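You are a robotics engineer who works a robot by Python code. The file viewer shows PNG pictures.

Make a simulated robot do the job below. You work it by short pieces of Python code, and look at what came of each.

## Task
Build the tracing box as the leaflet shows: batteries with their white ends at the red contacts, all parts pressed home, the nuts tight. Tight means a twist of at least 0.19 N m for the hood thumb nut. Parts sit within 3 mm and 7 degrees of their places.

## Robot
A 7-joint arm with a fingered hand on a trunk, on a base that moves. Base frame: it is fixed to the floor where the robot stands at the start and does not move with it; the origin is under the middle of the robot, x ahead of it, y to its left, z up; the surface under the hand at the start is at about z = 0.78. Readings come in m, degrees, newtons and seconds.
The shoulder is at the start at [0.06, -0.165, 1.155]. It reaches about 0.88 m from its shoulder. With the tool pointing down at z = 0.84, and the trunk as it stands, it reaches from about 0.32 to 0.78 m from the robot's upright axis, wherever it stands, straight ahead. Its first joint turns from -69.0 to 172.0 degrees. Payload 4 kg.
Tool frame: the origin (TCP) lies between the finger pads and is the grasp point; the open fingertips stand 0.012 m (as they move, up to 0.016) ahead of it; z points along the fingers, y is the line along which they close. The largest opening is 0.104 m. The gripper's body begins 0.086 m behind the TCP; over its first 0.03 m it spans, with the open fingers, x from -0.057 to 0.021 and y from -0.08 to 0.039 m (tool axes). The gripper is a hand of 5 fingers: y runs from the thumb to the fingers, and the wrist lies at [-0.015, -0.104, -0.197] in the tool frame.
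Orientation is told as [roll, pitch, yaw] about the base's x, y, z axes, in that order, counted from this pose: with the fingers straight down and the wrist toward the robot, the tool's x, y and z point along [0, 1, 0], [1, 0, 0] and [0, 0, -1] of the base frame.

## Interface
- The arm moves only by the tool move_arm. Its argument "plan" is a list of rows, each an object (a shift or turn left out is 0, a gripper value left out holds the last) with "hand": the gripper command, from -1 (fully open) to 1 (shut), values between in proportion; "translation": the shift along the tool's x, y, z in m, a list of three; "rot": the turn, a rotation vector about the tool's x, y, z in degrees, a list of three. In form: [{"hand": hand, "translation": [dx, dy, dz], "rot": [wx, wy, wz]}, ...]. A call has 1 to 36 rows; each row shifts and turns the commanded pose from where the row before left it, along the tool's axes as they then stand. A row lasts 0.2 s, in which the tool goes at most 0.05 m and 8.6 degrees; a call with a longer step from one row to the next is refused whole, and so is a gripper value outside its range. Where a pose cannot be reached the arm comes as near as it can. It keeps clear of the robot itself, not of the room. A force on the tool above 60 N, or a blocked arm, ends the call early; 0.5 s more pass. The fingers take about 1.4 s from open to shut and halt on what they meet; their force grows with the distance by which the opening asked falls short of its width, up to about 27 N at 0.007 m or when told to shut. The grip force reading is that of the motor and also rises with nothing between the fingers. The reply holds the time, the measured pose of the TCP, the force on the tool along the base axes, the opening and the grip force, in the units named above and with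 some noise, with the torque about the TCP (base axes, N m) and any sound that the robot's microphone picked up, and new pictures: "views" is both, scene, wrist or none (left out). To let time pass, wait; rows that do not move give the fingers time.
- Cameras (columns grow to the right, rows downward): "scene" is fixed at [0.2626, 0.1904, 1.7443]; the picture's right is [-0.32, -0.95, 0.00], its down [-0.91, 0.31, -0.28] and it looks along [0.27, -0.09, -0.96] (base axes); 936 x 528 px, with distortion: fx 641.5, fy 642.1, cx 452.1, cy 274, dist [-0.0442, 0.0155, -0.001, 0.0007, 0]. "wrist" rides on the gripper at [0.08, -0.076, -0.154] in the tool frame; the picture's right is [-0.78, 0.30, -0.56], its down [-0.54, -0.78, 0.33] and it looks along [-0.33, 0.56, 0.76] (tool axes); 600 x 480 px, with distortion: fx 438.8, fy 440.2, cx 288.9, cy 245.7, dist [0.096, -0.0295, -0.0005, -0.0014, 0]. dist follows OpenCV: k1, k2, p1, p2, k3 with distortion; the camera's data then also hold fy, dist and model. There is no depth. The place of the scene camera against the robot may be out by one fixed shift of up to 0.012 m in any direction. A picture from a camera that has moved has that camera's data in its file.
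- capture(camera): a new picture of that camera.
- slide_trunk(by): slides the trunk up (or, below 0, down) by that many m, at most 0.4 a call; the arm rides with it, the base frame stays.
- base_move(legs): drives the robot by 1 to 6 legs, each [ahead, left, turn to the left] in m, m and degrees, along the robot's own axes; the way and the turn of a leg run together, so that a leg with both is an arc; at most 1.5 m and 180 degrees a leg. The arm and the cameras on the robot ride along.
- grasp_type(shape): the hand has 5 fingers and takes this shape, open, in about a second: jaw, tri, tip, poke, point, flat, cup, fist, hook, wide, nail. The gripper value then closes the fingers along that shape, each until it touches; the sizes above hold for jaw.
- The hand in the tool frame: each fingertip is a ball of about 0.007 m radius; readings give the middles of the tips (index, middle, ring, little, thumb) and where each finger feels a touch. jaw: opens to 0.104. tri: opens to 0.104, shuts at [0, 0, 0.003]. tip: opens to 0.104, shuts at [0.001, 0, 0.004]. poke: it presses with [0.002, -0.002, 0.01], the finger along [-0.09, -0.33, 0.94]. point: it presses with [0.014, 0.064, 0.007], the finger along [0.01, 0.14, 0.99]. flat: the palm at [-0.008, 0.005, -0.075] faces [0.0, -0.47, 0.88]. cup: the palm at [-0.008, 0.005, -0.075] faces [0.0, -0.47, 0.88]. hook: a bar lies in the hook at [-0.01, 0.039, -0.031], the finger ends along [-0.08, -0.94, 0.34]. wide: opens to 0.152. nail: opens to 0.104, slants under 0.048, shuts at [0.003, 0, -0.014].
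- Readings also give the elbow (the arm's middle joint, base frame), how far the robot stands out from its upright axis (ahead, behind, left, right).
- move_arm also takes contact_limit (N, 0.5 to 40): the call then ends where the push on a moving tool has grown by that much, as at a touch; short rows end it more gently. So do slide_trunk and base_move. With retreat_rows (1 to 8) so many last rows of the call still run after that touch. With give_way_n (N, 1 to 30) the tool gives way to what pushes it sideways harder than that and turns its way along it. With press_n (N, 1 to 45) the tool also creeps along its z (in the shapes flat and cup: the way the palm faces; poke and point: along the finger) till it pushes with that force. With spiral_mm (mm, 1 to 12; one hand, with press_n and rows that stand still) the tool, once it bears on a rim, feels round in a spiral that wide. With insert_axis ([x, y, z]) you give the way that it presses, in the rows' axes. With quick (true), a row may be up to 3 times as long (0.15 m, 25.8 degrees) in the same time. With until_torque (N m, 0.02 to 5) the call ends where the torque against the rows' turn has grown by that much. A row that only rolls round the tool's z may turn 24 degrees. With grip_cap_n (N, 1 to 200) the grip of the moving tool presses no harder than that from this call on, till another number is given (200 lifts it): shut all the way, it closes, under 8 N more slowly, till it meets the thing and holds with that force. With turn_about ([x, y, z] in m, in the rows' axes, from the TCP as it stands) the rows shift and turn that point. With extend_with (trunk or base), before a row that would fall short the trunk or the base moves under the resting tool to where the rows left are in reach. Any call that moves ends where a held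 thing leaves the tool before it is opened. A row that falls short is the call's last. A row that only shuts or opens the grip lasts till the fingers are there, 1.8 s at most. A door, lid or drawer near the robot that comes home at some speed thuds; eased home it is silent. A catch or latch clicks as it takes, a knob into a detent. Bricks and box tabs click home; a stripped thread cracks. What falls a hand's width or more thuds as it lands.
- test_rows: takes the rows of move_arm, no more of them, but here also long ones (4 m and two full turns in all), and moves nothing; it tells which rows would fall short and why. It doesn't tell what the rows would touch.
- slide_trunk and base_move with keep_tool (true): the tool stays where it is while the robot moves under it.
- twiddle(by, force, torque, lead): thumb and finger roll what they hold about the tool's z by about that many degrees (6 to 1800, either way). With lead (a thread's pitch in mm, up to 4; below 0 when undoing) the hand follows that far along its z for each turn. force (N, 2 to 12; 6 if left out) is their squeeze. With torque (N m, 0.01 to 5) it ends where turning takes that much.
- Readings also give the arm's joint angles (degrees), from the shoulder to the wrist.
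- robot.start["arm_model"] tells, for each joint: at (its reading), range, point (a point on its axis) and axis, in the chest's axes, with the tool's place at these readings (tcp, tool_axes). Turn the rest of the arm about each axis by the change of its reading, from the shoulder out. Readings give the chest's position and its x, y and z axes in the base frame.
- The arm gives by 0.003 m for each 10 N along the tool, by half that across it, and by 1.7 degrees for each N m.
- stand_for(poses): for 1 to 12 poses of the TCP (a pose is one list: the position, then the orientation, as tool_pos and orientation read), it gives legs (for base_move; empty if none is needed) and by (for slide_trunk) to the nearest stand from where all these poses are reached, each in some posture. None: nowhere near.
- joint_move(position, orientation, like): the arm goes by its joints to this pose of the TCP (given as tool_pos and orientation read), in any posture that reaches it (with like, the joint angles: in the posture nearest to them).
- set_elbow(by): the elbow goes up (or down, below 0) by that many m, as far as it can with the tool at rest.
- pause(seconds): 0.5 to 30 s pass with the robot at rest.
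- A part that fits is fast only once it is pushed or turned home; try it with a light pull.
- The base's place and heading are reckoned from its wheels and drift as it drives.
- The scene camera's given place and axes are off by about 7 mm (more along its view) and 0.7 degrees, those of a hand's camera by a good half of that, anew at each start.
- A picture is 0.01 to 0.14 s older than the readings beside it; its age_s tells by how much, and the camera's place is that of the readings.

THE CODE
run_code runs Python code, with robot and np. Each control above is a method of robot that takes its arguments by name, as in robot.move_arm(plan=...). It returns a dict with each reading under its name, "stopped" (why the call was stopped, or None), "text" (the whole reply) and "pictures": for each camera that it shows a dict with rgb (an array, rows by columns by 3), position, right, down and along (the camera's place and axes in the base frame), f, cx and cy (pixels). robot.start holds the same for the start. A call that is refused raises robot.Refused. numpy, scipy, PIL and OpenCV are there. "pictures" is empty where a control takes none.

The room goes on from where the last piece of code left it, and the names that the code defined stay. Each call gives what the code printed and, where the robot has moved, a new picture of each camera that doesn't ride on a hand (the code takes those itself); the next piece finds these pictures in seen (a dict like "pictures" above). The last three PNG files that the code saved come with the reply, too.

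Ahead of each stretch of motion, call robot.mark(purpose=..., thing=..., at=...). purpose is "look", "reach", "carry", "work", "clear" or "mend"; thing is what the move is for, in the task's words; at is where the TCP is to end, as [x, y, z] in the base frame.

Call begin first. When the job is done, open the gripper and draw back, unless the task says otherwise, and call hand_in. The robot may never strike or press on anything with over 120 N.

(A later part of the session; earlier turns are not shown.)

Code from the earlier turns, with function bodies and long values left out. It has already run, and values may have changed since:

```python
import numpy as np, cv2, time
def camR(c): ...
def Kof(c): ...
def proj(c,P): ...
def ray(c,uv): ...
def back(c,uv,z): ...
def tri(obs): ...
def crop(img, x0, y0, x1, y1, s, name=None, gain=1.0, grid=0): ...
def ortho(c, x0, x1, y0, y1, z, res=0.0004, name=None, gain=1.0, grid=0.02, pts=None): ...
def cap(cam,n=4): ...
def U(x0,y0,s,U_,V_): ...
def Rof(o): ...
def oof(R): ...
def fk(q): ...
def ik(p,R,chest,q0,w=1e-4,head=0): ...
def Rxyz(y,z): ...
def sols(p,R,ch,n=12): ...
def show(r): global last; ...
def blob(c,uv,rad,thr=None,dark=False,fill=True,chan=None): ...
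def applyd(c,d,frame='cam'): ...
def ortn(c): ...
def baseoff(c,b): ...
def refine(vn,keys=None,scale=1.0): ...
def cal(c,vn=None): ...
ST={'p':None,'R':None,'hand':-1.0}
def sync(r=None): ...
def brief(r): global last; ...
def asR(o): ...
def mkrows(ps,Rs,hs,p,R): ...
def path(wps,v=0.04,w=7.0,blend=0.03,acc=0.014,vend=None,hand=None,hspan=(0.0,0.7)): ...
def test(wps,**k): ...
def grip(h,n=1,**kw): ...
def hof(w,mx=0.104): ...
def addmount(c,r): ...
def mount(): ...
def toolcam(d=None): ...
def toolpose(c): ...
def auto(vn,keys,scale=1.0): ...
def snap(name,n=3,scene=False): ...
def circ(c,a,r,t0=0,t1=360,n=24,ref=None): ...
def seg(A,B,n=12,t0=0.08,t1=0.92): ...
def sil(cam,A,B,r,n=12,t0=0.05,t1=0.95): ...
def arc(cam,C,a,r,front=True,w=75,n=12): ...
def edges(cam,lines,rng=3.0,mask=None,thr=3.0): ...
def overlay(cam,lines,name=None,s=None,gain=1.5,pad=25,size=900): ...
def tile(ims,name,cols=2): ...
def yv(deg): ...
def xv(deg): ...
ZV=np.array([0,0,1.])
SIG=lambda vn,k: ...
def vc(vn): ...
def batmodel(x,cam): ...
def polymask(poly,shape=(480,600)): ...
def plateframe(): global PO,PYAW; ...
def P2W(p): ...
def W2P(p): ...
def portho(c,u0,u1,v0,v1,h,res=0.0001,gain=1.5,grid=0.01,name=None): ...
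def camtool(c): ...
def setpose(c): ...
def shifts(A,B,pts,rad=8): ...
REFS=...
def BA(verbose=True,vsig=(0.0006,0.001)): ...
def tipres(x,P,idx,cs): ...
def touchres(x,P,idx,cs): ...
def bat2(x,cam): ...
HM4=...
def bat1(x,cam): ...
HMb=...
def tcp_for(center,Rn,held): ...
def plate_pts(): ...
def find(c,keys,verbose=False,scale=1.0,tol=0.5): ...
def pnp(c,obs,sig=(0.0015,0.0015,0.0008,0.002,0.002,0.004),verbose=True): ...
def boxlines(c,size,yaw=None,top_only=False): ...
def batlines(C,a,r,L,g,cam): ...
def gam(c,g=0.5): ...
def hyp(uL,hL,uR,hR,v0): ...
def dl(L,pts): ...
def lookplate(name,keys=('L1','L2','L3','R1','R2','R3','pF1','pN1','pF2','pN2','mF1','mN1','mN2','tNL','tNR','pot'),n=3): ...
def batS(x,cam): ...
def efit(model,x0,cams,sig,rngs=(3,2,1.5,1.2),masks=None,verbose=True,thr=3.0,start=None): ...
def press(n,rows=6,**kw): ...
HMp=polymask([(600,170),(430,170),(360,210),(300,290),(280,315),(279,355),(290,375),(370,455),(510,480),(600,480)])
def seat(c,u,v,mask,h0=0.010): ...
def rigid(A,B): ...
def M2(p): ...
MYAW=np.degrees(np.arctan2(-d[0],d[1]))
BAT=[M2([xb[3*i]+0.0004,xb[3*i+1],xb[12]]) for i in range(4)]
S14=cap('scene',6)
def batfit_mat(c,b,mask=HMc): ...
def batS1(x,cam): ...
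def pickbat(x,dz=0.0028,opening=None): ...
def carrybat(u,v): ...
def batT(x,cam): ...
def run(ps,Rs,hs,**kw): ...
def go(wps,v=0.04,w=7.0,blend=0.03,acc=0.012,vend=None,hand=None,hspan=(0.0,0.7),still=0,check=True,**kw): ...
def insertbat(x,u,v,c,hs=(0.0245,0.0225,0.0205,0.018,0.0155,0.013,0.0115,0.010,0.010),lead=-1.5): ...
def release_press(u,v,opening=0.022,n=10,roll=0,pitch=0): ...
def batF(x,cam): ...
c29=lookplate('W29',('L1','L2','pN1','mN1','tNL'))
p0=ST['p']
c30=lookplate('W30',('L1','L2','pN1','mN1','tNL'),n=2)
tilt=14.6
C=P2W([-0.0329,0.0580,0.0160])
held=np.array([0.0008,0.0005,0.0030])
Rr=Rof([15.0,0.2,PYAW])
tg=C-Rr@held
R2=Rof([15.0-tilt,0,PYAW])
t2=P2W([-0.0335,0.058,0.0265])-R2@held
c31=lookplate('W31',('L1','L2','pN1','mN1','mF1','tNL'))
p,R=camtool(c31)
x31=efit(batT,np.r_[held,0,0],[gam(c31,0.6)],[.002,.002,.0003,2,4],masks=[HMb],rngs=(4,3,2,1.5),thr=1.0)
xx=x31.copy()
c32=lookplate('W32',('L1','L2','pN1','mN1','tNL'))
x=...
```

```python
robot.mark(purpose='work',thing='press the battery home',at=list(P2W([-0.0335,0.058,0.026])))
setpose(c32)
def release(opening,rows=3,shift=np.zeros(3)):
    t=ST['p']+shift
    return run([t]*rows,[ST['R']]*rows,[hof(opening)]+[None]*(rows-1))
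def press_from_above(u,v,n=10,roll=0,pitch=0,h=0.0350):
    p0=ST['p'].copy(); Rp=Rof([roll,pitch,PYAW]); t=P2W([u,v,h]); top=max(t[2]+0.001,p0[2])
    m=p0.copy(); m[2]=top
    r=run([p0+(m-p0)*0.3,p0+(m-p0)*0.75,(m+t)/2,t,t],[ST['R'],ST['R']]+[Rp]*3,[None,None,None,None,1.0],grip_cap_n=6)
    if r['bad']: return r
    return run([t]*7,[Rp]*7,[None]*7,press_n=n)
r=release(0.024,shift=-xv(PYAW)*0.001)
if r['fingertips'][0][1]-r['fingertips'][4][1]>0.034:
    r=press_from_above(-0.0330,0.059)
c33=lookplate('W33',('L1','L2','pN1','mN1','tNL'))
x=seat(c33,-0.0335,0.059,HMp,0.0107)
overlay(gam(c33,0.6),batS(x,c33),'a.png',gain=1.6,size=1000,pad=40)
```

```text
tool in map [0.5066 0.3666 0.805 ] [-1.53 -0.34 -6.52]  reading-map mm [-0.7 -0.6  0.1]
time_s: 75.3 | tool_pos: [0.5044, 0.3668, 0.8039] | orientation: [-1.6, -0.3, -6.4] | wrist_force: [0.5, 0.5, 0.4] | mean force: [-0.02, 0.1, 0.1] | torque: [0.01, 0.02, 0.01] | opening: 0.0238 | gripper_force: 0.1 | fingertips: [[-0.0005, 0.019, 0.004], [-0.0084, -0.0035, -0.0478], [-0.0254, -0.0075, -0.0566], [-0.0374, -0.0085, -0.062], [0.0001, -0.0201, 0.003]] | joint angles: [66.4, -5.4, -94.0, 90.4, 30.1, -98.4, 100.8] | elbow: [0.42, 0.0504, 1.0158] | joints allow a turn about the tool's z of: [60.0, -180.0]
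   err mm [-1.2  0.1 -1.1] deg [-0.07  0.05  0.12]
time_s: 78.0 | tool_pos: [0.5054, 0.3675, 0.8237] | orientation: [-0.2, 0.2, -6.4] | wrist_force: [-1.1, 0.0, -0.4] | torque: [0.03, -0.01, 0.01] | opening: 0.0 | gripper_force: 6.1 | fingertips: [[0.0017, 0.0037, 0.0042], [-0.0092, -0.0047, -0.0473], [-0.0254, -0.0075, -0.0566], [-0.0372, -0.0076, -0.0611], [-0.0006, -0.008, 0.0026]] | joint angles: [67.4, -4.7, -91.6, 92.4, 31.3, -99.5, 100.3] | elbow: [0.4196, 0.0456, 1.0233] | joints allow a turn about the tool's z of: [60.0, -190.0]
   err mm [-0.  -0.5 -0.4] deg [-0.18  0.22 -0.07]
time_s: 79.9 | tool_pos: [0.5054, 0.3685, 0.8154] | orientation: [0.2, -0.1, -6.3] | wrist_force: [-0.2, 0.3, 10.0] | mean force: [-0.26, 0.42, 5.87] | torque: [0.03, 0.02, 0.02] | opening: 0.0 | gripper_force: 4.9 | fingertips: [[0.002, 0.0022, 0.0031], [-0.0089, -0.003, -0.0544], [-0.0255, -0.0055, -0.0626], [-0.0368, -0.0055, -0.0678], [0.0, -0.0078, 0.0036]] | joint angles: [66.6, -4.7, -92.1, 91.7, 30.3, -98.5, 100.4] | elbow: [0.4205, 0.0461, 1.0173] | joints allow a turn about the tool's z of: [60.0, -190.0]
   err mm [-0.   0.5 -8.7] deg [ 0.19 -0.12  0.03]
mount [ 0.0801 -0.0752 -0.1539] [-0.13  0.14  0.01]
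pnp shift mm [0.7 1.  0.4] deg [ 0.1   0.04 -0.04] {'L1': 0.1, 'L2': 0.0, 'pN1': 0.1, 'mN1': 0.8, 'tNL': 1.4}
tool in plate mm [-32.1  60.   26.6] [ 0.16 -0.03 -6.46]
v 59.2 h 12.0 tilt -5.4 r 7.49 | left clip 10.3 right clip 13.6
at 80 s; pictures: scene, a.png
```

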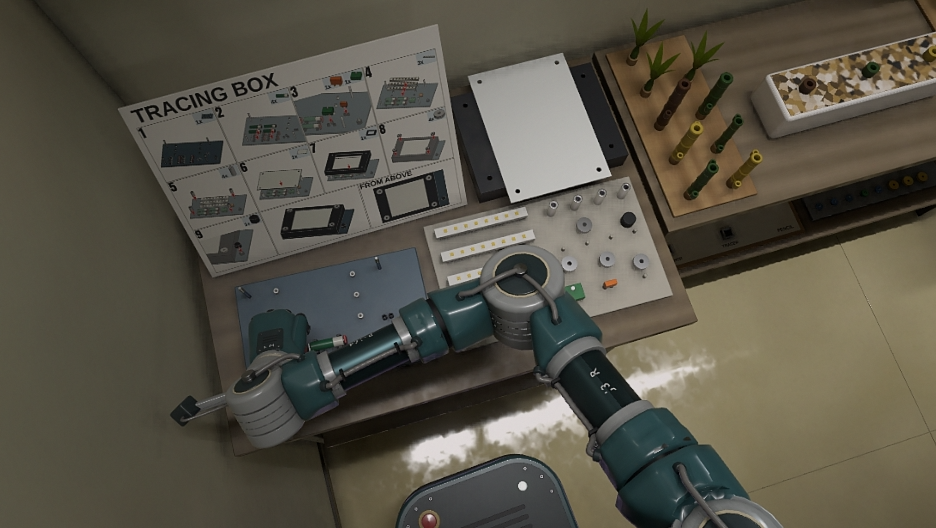

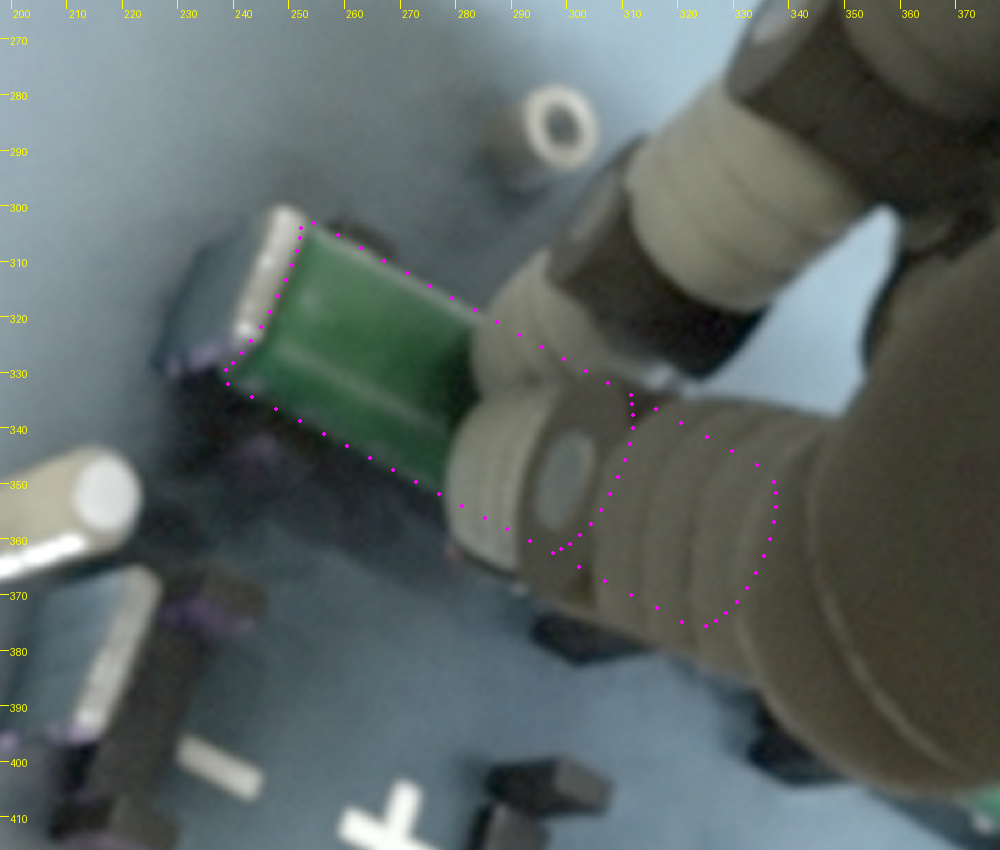

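```python
p0=ST['p'].copy(); d=-yv(PYAW)
ps=[p0+d*s for s in(0.002,0.004,0.006,0.007,0.007,0.007)]
r=run(ps,[ST['R']]*6,[None]*6,press_n=14)
c34=lookplate('W34',('L1','L2','pN1','mN1','tNL'))
x=seat(c34,-0.0335,0.059,HMp,0.0107)
overlay(gam(c34,0.6),batS(x,c34),'a.png',gain=1.6,size=1000,pad=40)
```

```text
time_s: 81.3 | tool_pos: [0.5059, 0.3652, 0.8133] | orientation: [0.5, -0.1, -6.3] | wrist_force: [1.6, 7.5, 12.1] | mean force: [1.16, 6.99, 13.46] | torque: [0.09, -0.03, -0.01] | opening: 0.0 | gripper_force: 5.7 | fingertips: [[0.0023, 0.0017, 0.0029], [-0.0089, -0.003, -0.0544], [-0.0255, -0.0055, -0.0626], [-0.0368, -0.0055, -0.0678], [0.0004, -0.0091, 0.0037]] | touch: [[0.0014, 0.0004, 0.0058], -, -, -, -] | joint angles: [66.3, -3.7, -92.2, 92.8, 29.8, -98.1, 100.7] | elbow: [0.4187, 0.0387, 1.0144] | joints allow a turn about the tool's z of: [70.0, -190.0] | heard: snap
   err mm [ 1.3  3.7 -2.1] deg [ 0.3  -0.03  0.  ]
mount [ 0.0798 -0.0762 -0.1544] [-0.06 -0.04  0.02]
pnp shift mm [0.6 0.9 0.1] deg [-0.05 -0.06  0.03] {'L1': 0.0, 'L2': 0.1, 'pN1': 0.3, 'mN1': 0.1, 'tNL': 0.2}
tool in plate mm [-32.3  56.9  24.5] [ 0.48 -0.11 -6.31]
v 59.9 h 9.7 tilt 0.3 r 7.48 | left clip 9.8 right clip 9.6
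at 81 s; pictures: scene, a.png
```

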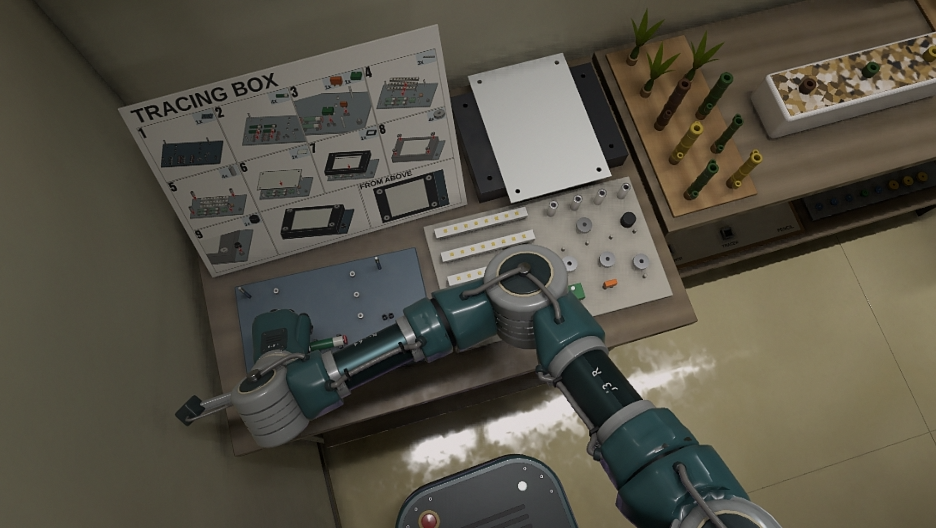

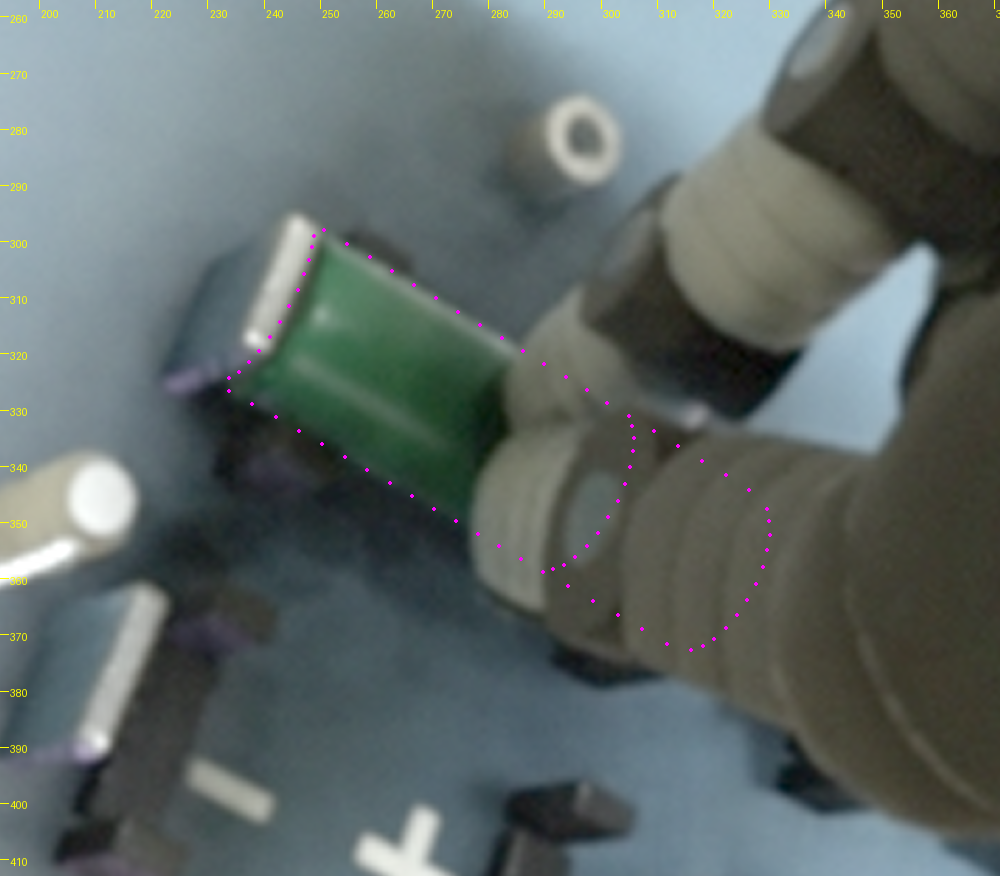

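```python
def unload(c,F=None):
    setpose(c); F=np.array(last['wrist_force']) if F is None else np.array(F)
    if np.linalg.norm(F)>2.5: ST['p']=ST['p']-F*np.array([0.0003,0.0003,0.0003])
def fetchbat(b,name):
    robot.mark(purpose='reach',thing='battery',at=list(b+[0,0,0.003]))
    r=go([([ST['p'][0],ST['p'][1],0.868],None),([b[0]+0.008,b[1]+0.03,0.868],[0,0,MYAW]),([b[0],b[1],0.826],[0,0,MYAW])],blend=0.035,hand=hof(0.025),hspan=(0.15,0.6),still=1)
    c=cal(snap(name,3)); ob=find(c,['fa0','fa1','fa2','fa3','fa4','fb0','fb1','fb2','fb3','fc0','fc1','fc2','fc3'])
    c=pnp(c,ob); x=batfit_mat(c,b)
    overlay(gam(c,0.7),bat1(x,c),'a.png',gain=1.4,size=900,pad=60)
    return c,x
unload(c34)
c35,x35=fetchbat(BAT[0],'W35')
S35=cap('scene',4); print(shifts(S14,S35,REFS)); crop(S35['rgb'],250,320,370,390,12,'b.png',gain=1.5,grid=10)
```

```text
tool in map [0.5059 0.3659 0.8135] [ 0.48 -0.11 -6.31]  reading-map mm [-0.  -0.7 -0.2]
time_s: 84.1 | tool_pos: [0.4767, 0.081, 0.8236] | orientation: [-0.5, 0.1, -5.0] | wrist_force: [-0.1, -1.1, -0.5] | torque: [0.03, -0.01, 0.01] | opening: 0.0219 | gripper_force: 0.0 | fingertips: [[0.0006, 0.019, 0.0038], [-0.0097, -0.0041, -0.0465], [-0.0246, -0.007, -0.055], [-0.0373, -0.0086, -0.0613], [0.0, -0.0191, 0.0025]] | joint angles: [64.7, 47.4, -91.5, 132.9, 26.7, -89.2, 92.7] | elbow: [0.3305, -0.2392, 1.0499] | joints allow a turn about the tool's z of: [80.0, -260.0]
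   err mm [-0.9 -2.2 -2.4] deg [-0.49  0.14 -0.28]
mount [ 0.0789 -0.077  -0.1535] [-0.07  0.18 -0.03]
pnp shift mm [0.5 0.3 0. ] deg [ 0.01 -0.01  0.05] {'fa0': 0.2, 'fa1': 0.1, 'fa2': 0.1, 'fa3': 0.1, 'fb0': 0.1, 'fb1': 0.1, 'fc0': 0.0}
efit n [61] med px 0.30 [ 4.7680e-01  8.4000e-02  8.0050e-01 -5.9314e+00  1.9000e-03]
{'matFL': (-0.02, -0.02, 1.0), 'da0': (0.02, -0.05, 1.0), 'da7': (-0.0, 0.01, 1.0), 'dc0': (-11.06, 2.81, 0.73), 'sp1': (-0.0, 0.03, 1.0), 'sp4': (0.0, 0.01, 1.0), 'knob': (-0.01, 0.02, 1.0), 'nut': (-0.0, -0.03, 1.0), 'green': (0.12, 0.1, 0.86), 'L1': (-0.05, -0.0, 1.0), 'pot': (0.02, -0.05, 0.96), 'diff': (-0.0, -0.0, 1.0), 'hood': (0.02, 0.01, 1.0), 'leaf': (0.02, 0.01, 1.0)}
at 84 s; pictures: scene, a.png, b.png
```

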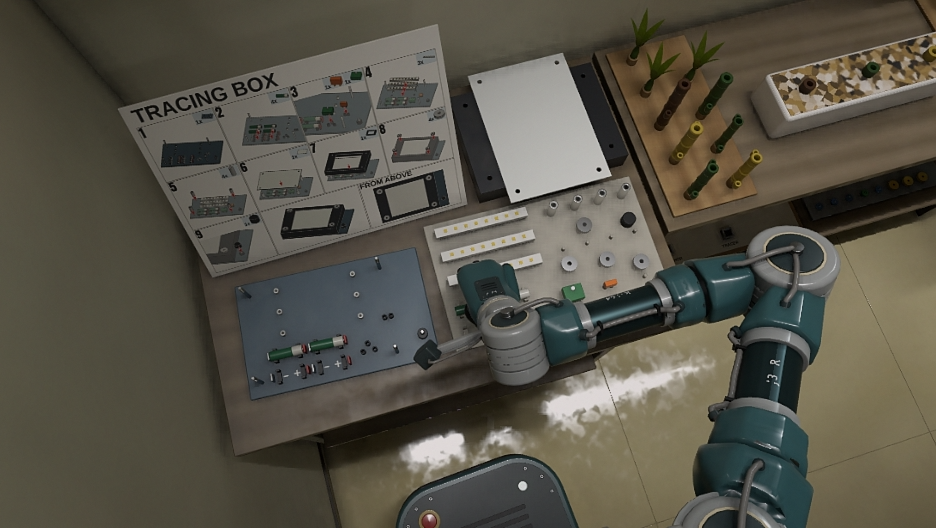

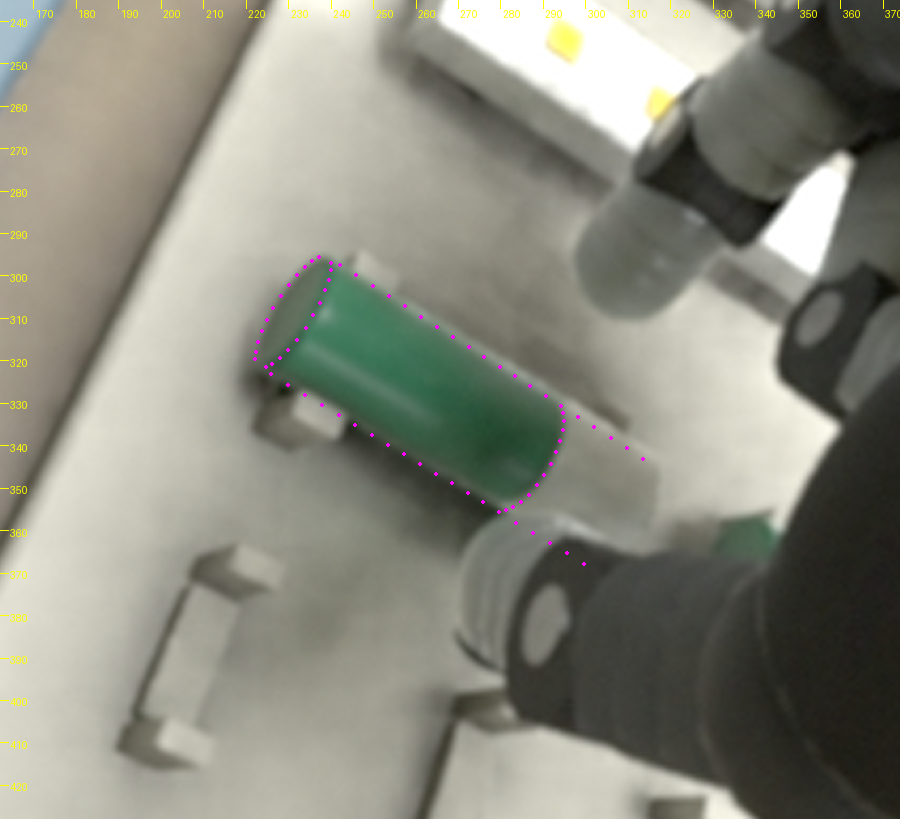

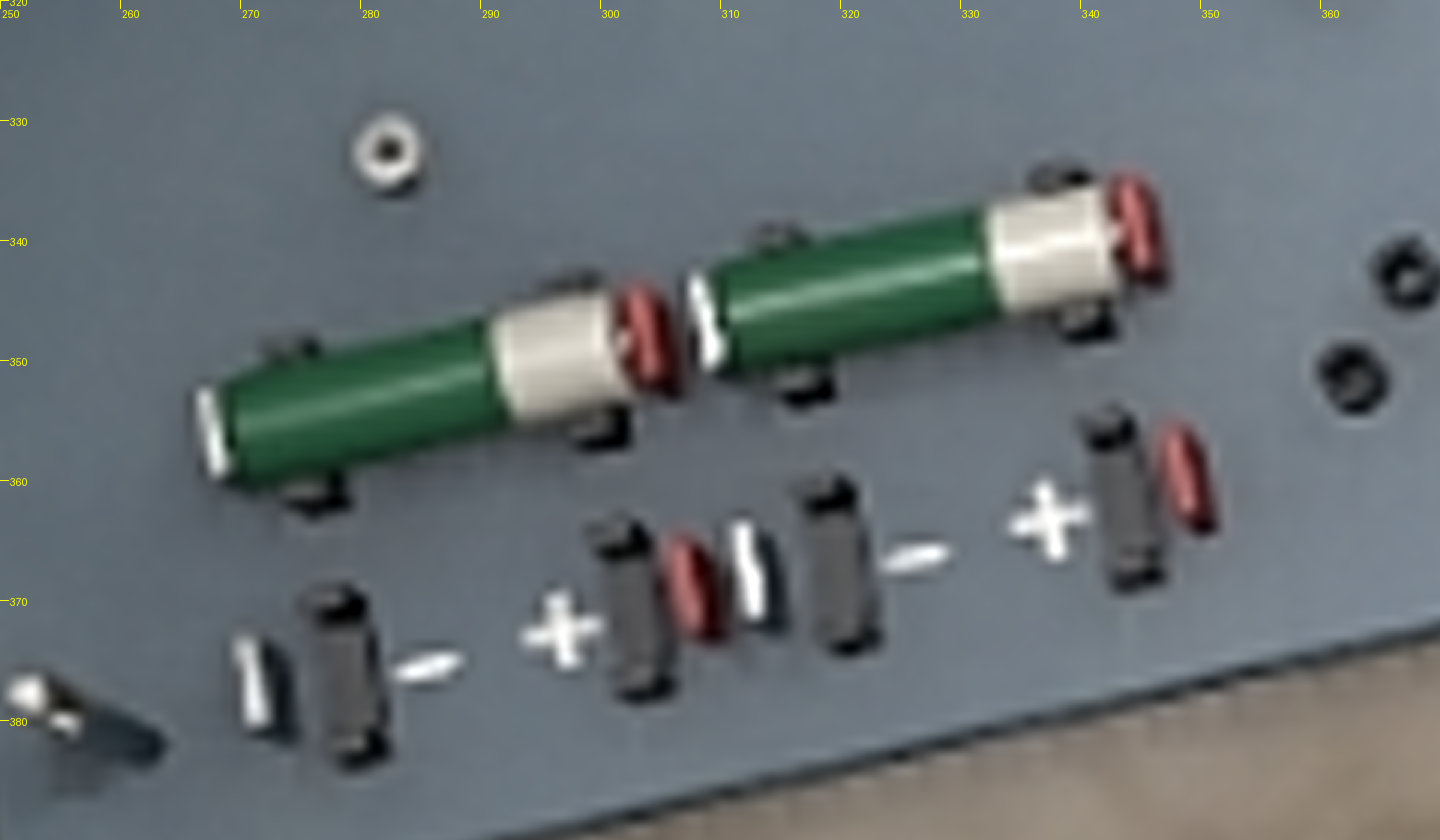

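```python
MK=['fa0','fa1','fa2','fa3','fa4','fb0','fb1','fb2','fb3','fc0','fc1','fc2','fc3']
def grabbat(c,x,name):
    setpose(c); held=np.array([0.0010,0.0005,0.0028]); Rg=Rof([0,0,MYAW-0.3]); tgt=x[:3]-Rg@held
    r=go([(tgt,Rg)],v=0.012,acc=0.006,still=1,check=False)
    c=cal(snap(name,2)); c=pnp(c,find(c,MK)); x=batfit_mat(c,x[:3],mask=HM4); p,R=camtool(c); e=R.T@(x[:3]-p)-held; print('off',(e*1000).round(1))
    setpose(c)
    if abs(e[2])>0.0009 or abs(e[1])>0.002:
        t=x[:3]-R@held; r=run([t,t],[R]*2,[None,1.0],grip_cap_n=5.5)
    else: r=grip(1.0,grip_cap_n=5.5)
    c=cal(snap(name+'b',2)); c=pnp(c,find(c,MK)); p,R=camtool(c)
    x=efit(bat1,x,[gam(c,0.8)],[.002,.002,.0001,2,.5],masks=[HMb],rngs=(3,2,1.5,1.5),thr=1.5)
    H=R.T@(x[:3]-p); print('held',H.round(4),x[3]-oof(R)[2]); setpose(c)
    return H
HELD=grabbat(c35,x35,'W36')
```

```text
tool in map [0.4759 0.0796 0.8232] [-0.67  0.06 -5.03]  reading-map mm [0.8 1.4 0.4]
time_s: 85.3 | tool_pos: [0.4755, 0.083, 0.8049] | orientation: [0.0, 0.1, -4.7] | wrist_force: [-0.3, -0.2, -0.7] | torque: [0.0, 0.01, 0.01] | opening: 0.0219 | gripper_force: 0.1 | fingertips: [[0.0006, 0.019, 0.0038], [-0.0097, -0.0041, -0.0465], [-0.0246, -0.007, -0.055], [-0.0373, -0.0086, -0.0613], [0.0, -0.0191, 0.0025]] | joint angles: [62.4, 46.9, -92.6, 131.0, 23.7, -86.9, 93.0] | elbow: [0.3299, -0.2392, 1.0371] | joints allow a turn about the tool's z of: [80.0, -260.0]
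   err mm [-0.7 -0.1  1.6] deg [0.01 0.1  0.32]
mount [ 0.0796 -0.0764 -0.1523] [ 0.02 -0.03 -0.12]
pnp shift mm [1.2 0.4 0.8] deg [-0.01 -0.05  0.  ] {'fa0': 0.2, 'fa1': 0.2, 'fa2': 0.0, 'fb0': 0.1, 'fb1': 0.1, 'fc0': 0.1}
efit n [54] med px 0.29 [ 4.7680e-01  8.4100e-02  8.0050e-01 -5.5975e+00 -1.0000e-04]
off [0.1 0.  0.5]
tool in map [0.4762 0.083  0.8038] [-0.04  0.09 -4.59]  reading-map mm [-0.7 -0.   1.1]
time_s: 86.8 | tool_pos: [0.476, 0.0828, 0.805] | orientation: [0.0, 0.1, -4.7] | wrist_force: [0.1, -0.5, 0.6] | mean force: [0.44, -0.33, 0.3] | torque: [0.01, 0.03, -0.04] | opening: 0.0073 | gripper_force: 5.6 | fingertips: [[0.001, 0.0124, 0.0048], [-0.0085, -0.0038, -0.0529], [-0.0243, -0.0067, -0.0603], [-0.0365, -0.0076, -0.0672], [0.0002, -0.0116, 0.0031]] | touch: [[0.001, 0.008, 0.0049], -, -, -, [0.0001, -0.0058, 0.0042]] | joint angles: [62.4, 46.9, -92.6, 131.0, 23.7, -86.9, 93.0] | elbow: [0.3299, -0.2392, 1.0371] | joints allow a turn about the tool's z of: [80.0, -260.0]
   err mm [-0.2 -0.2  1.2] deg [ 0.04  0.   -0.11]
mount [ 0.0797 -0.0765 -0.1523] [ 0.02 -0.   -0.08]
pnp shift mm [1.3 0.4 0.8] deg [-0.02 -0.05  0.  ] {'fa0': 0.1, 'fa1': 0.1, 'fa2': 0.1, 'fa3': 0.1, 'fb0': 0.1, 'fb1': 0.1, 'fc0': 0.1}
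efit n [46] med px 0.24 [ 0.477   0.0842  0.8005 -3.014   0.1927]
held [0.0013 0.0001 0.0035] 1.613190692183323
tool in map [0.4768 0.0829 0.804 ] [-0.04  0.05 -4.63]  reading-map mm [-0.8 -0.1  1. ]
at 87 s; pictures: scene
```

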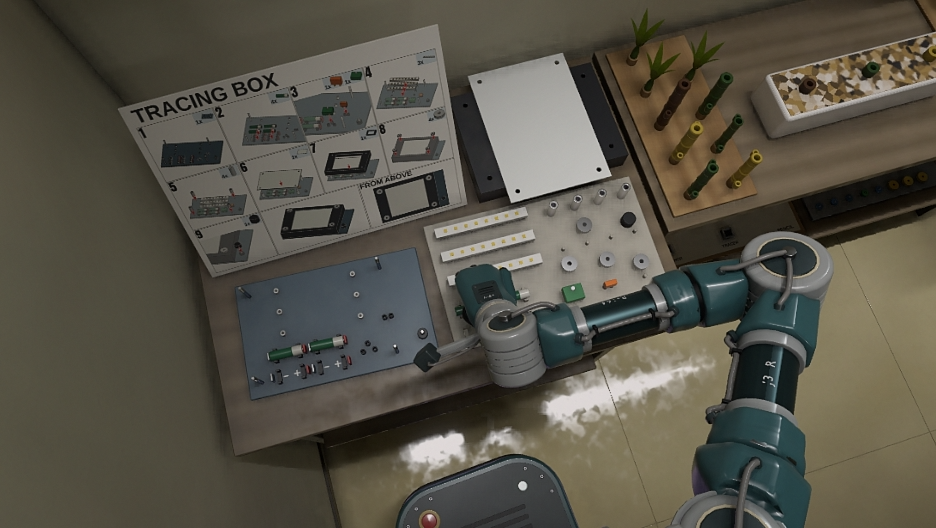

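```python
def carrybat(u,v,name,keys,pitch=-8):
    Rn=Rof([0,pitch,PYAW]); t=P2W([u,v,0.0305])-Rn@HELD
    r=go([(ST['p']+[0.004,0.004,0.066],None),([t[0],t[1],0.874],Rn),(t,Rn)],blend=0.035,acc=0.011,still=1)
    if r['bad']: return None,None
    c=lookplate(name,keys); p,R=camtool(c)
    x=efit(batT,np.r_[HELD,0,0],[gam(c,0.6)],[.002,.002,.0003,3,3],masks=[HMb],rngs=(4,3,2,1.5),thr=1.0)
    print('battery in plate',(W2P(p+R@x[:3])*1000).round(1))
    overlay(gam(c,0.6),batT(x,c),'a.png',gain=1.5,size=1300,pad=90)
    return c,x
robot.mark(purpose='carry',thing='battery into the near left holder',at=list(P2W([-0.0655,0.058,0.017])))
c37,x37=carrybat(-0.0655,0.0580,'W37',('L1','L2','L3','mN1','tNL'))
```

```text
time_s: 89.6 | tool_pos: [0.4721, 0.3704, 0.8261] | orientation: [0.0, -7.6, -6.5] | wrist_force: [-0.6, 0.7, 0.1] | torque: [-0.01, 0.01, 0.0] | opening: 0.0086 | gripper_force: 5.5 | fingertips: [[0.001, 0.0115, 0.0041], [-0.0085, -0.0028, -0.0577], [-0.0252, -0.0038, -0.0652], [-0.037, -0.0057, -0.0691], [0.0002, -0.0116, 0.0031]] | touch: [[0.0011, 0.0085, 0.0043], -, -, -, [0.0003, -0.0063, 0.004]] | joint angles: [64.6, -6.8, -95.3, 98.5, 22.0, -107.0, 105.5] | elbow: [0.4145, 0.0601, 1.0072] | joints allow a turn about the tool's z of: [60.0, -100.0]
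   err mm [-0.2  1.   3.1] deg [ 0.04  0.4  -0.17]
mount [ 0.0801 -0.0761 -0.1545] [ 0.06 -0.16 -0.01]
pnp shift mm [1.2 0.4 0.2] deg [-0.05 -0.09 -0.12] {'L1': 0.1, 'L2': 0.1, 'L3': 0.0, 'mN1': 0.2, 'tNL': 0.2}
tool in plate mm [-65.5  58.6  37.4] [ 0.08 -7.66 -6.52]
efit n [51] med px 0.31 [ 1.800e-03 -1.000e-04  3.500e-03  2.000e+00  2.874e+00]
battery in plate [-65.1  60.4  33.9]
at 90 s; pictures: scene, a.png
```

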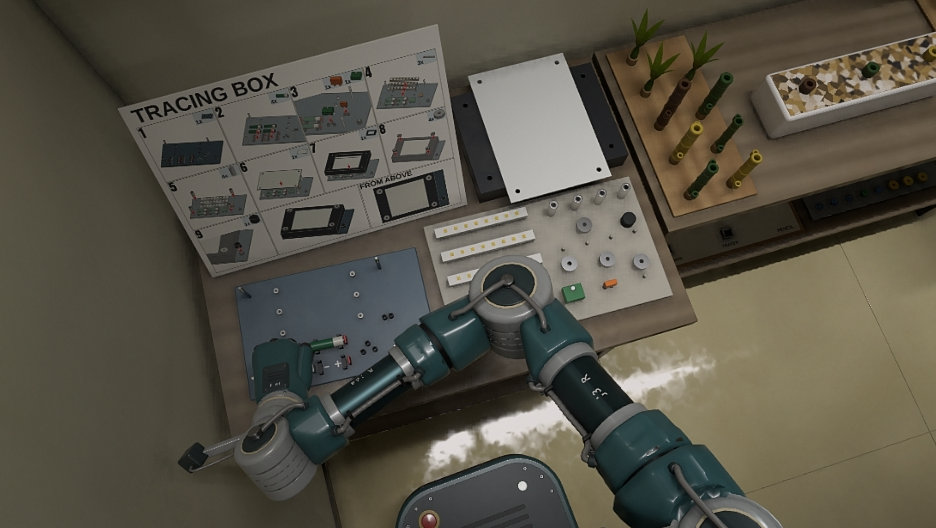

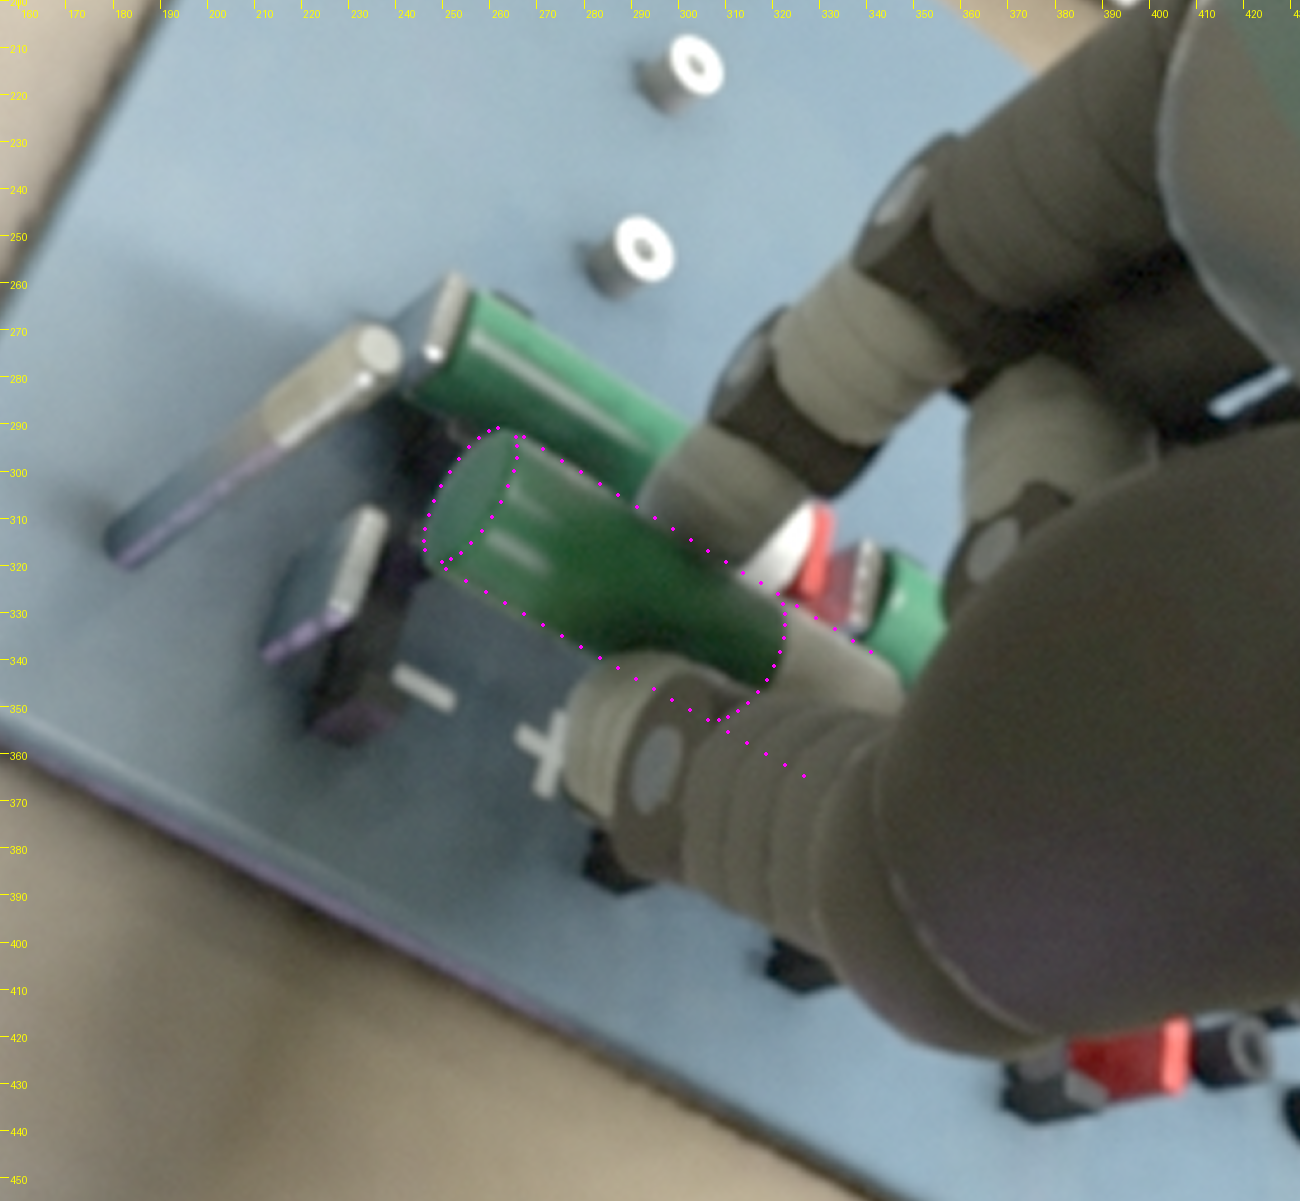

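```python
def setbat(c,x,u,v,name,keys,pitch=-8):
    setpose(c); Rn=Rof([-1.5+x[4]*0.6,pitch,PYAW-(x[3]*0.7+0.9)])
    t=tcp_for(P2W([u,v,0.0250]),Rn,x[:3]); r=run([(ST['p']+t)/2,t,t],[Rn]*3,[None]*3)
    c=lookplate(name,keys); p,R=camtool(c)
    x=efit(batT,x,[gam(c,0.6)],[.002,.002,.0001,2,2],masks=[HMb],rngs=(3,2,1.5),thr=1.0)
    b=W2P(p+R@x[:3]); print('battery in plate',(b*1000).round(1))
    setpose(c); hs=[b[2]-0.0005,0.0228,0.0205,0.018,0.0155,0.0135,0.0135]
    ps=[tcp_for(P2W([u,v,h]),R,x[:3]) for h in hs]
    r=run(ps,[R]*len(ps),[None]*len(ps),contact_limit=6)
    c=lookplate(name+'b',keys)
    x=efit(batS,[u,v,0.0145,0,0,0.0074,0.049],[gam(c,0.6)],[.0001,.001,.003,.1,8,.0003,.0003],masks=[HMb],rngs=(5,3,2,1.5),thr=1.0)
    overlay(gam(c,0.6),batS(x,c),'a.png',gain=1.6,size=1000,pad=40)
    return c,x
c38,x38=setbat(c37,x37,-0.0655,0.0584,'W38',('L1','L2','L3','tNL'))
```

```text
tool in map [0.4732 0.3712 0.8264] [ 0.08 -7.66 -6.52]  reading-map mm [-1.1 -0.8 -0.3]
time_s: 90.4 | tool_pos: [0.4727, 0.369, 0.8161] | orientation: [0.0, -8.2, -8.5] | wrist_force: [0.0, -0.1, -0.3] | torque: [0.03, 0.0, -0.04] | opening: 0.0086 | gripper_force: 5.7 | fingertips: [[0.001, 0.0115, 0.0041], [-0.0085, -0.0028, -0.0577], [-0.0252, -0.0038, -0.0652], [-0.037, -0.0057, -0.0691], [0.0002, -0.0116, 0.0031]] | touch: [[0.0007, 0.0083, 0.004], -, -, -, [-0.0001, -0.0066, 0.0035]] | joint angles: [63.4, -7.3, -96.1, 97.2, 20.8, -107.7, 107.1] | elbow: [0.4068, 0.0607, 0.9997] | joints allow a turn about the tool's z of: [60.0, -100.0]
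   err mm [ 0.2 -0.3 -1.4] deg [-0.25 -0.16  0.1 ]
mount [ 0.0799 -0.0752 -0.1541] [-0.02 -0.05 -0.01]
pnp shift mm [-0.4  0.2  0.2] deg [-0.03 -0.04 -0.05] {'L1': 0.0, 'L2': 0.1, 'L3': 0.1, 'tNL': 0.1}
tool in plate mm [-65.4  56.4  27.2] [ 0.   -8.2  -8.53]
efit n [55] med px 0.31 [ 1.8000e-03 -1.0000e-04  3.4000e-03  2.6455e+00  2.7773e+00]
battery in plate [-64.9  58.2  23.8]
tool in map [0.473  0.369  0.8163] [ 0.   -8.2  -8.53]  reading-map mm [-0.3  0.  -0.2]
time_s: 92.0 | tool_pos: [0.4707, 0.3691, 0.8073] | orientation: [0.2, -8.1, -8.4] | wrist_force: [0.5, 1.5, 5.1] | torque: [0.02, -0.06, -0.01] | opening: 0.0089 | gripper_force: 6.0 | fingertips: [[0.001, 0.0115, 0.0041], [-0.0085, -0.0028, -0.0577], [-0.0252, -0.0038, -0.0652], [-0.037, -0.0057, -0.0691], [0.0002, -0.0116, 0.0031]] | touch: [[0.0014, 0.0079, 0.0046], -, -, -, [-0.0003, -0.0082, 0.0031]] | joint angles: [60.3, -7.0, -94.8, 96.5, 17.1, -107.6, 104.8] | elbow: [0.3987, 0.0579, 0.9877] | joints allow a turn about the tool's z of: [60.0, -100.0]
   err mm [-1.7 -0.2  1.3] deg [0.21 0.07 0.16]
mount [ 0.0808 -0.0752 -0.1537] [ 0.08 -0.02  0.06]
pnp shift mm [1.1 0.5 0.5] deg [-0.03  0.02 -0.28] {'L1': 0.2, 'L2': 0.1, 'L3': 0.4, 'tNL': 0.2}
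tool in plate mm [-65.6  57.6  18.4] [ 0.24 -8.16 -8.67]
efit n [39] med px 0.24 [-0.0655  0.0594  0.0157 -0.0126 -0.9352  0.0075  0.049 ]
at 92 s; pictures: scene, a.png
```

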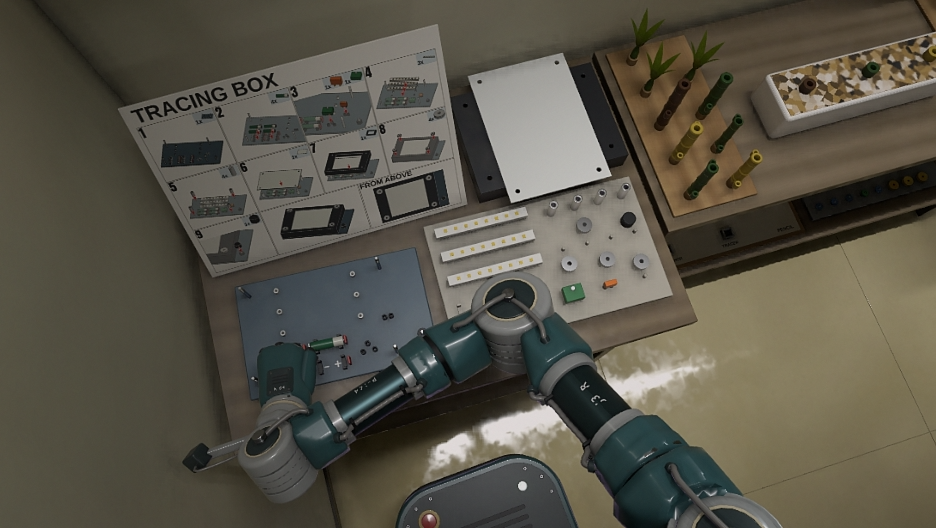

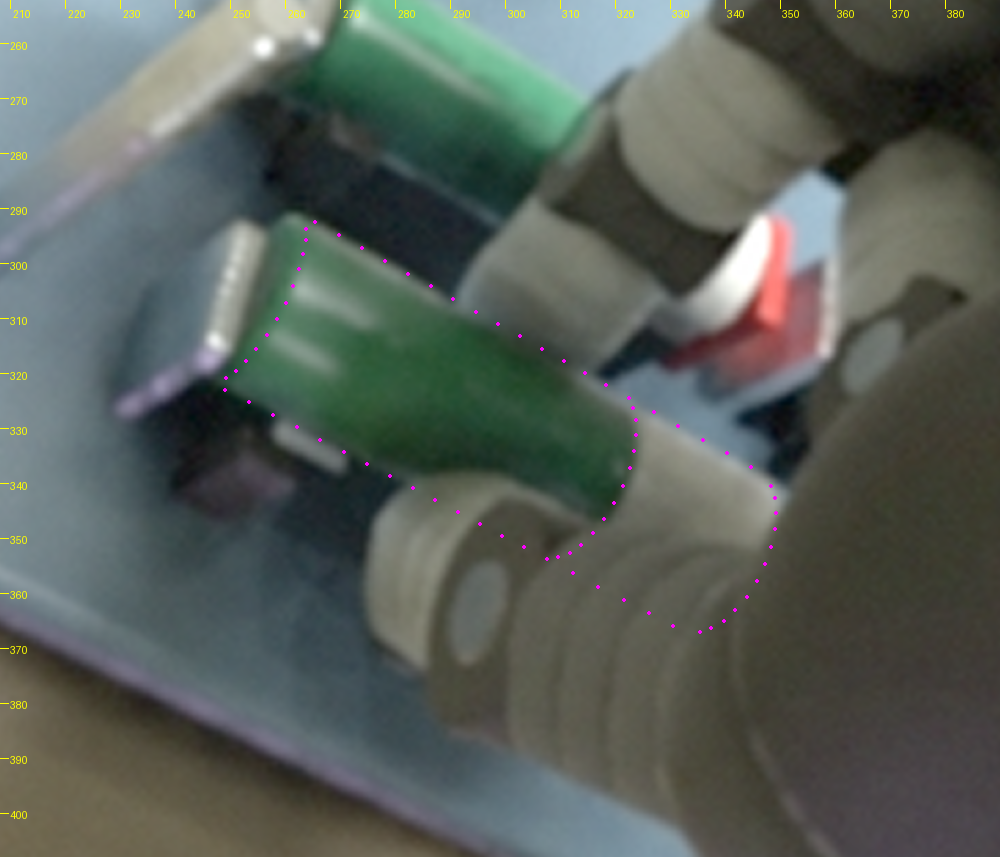

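```python
robot.mark(purpose='work',thing='press the battery home',at=list(P2W([-0.0655,0.056,0.025])))
unload(c38)
def release(opening): return grip(hof(opening))
r=release(0.0225)
if r['fingertips'][0][1]-r['fingertips'][4][1]>0.032:
    r=press_from_above(-0.0652,0.0555,n=14,pitch=-2)
    c39=lookplate('W39',('L1','L2','L3','tNL'))
    x=seat(c39,-0.0655,0.059,HMp,0.0107)
    overlay(gam(c39,0.6),batS(x,c39),'a.png',gain=1.6,size=1000,pad=40)
```

```text
tool in map [0.4729 0.3702 0.8075] [ 0.24 -8.16 -8.67]  reading-map mm [-2.2 -1.1 -0.2]
time_s: 94.6 | tool_pos: [0.4705, 0.3696, 0.8073] | orientation: [0.2, -8.1, -8.4] | wrist_force: [0.1, -0.4, -0.7] | mean force: [0.08, 0.0, 0.46] | torque: [0.02, 0.03, 0.01] | opening: 0.0194 | gripper_force: 0.0 | fingertips: [[-0.0007, 0.0184, 0.0047], [-0.0095, -0.004, -0.0482], [-0.0245, -0.0068, -0.0573], [-0.0369, -0.0085, -0.0619], [-0.0001, -0.0186, 0.0029]] | joint angles: [60.2, -7.1, -94.8, 96.5, 17.1, -107.7, 104.8] | elbow: [0.3955, 0.0611, 0.9849] | joints allow a turn about the tool's z of: [60.0, -100.0]
   err mm [-2.2 -0.2  1.3] deg [-0.03  0.06  0.26]
time_s: 97.2 | tool_pos: [0.473, 0.3674, 0.8251] | orientation: [0.0, -2.0, -6.4] | wrist_force: [-0.1, -0.7, -0.1] | torque: [0.02, -0.02, -0.02] | opening: 0.0 | gripper_force: 5.5 | fingertips: [[0.0026, 0.003, 0.0044], [-0.009, -0.0029, -0.0488], [-0.0253, -0.0069, -0.0581], [-0.0357, -0.0082, -0.0636], [0.0001, -0.0068, 0.0035]] | joint angles: [61.2, -5.2, -89.4, 98.0, 23.1, -106.7, 99.7] | elbow: [0.4053, 0.0483, 0.9918] | joints allow a turn about the tool's z of: [70.0, -210.0]
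   err mm [-0.1 -0.7  1. ] deg [-0.   -0.   -0.07]
time_s: 99.0 | tool_pos: [0.4738, 0.367, 0.8131] | orientation: [0.2, -2.0, -6.4] | wrist_force: [-1.8, -2.2, 13.2] | mean force: [-0.79, -1.15, 7.92] | torque: [0.01, 0.04, -0.04] | opening: 0.0 | gripper_force: 4.6 | fingertips: [[0.0038, 0.0025, 0.0043], [-0.0081, -0.0029, -0.0554], [-0.0255, -0.0046, -0.0631], [-0.0374, -0.0072, -0.0671], [-0.001, -0.0078, 0.0036]] | touch: [[0.0023, 0.0002, 0.0054], -, -, -, [0.0005, -0.0038, 0.0076]] | joint angles: [60.1, -5.1, -90.1, 96.9, 21.9, -105.1, 99.8] | elbow: [0.401, 0.0495, 0.9847] | joints allow a turn about the tool's z of: [70.0, -210.0] | heard: snap
   err mm [  0.7  -1.1 -11. ] deg [ 0.2  -0.02 -0.06]
mount [ 0.0785 -0.0757 -0.1547] [0.11 0.08 0.02]
pnp shift mm [-0.   1.9  0. ] deg [-0.02 -0.03 -0.03] {'L1': 0.0, 'L2': 0.1, 'L3': 0.1, 'tNL': 0.1}
tool in plate mm [-64.1  54.8  24.9] [ 0.17 -2.16 -6.41]
v 59.6 h 9.5 tilt -0.8 r 7.45 | left clip 9.3 right clip 9.8
at 99 s; pictures: scene, a.png
```

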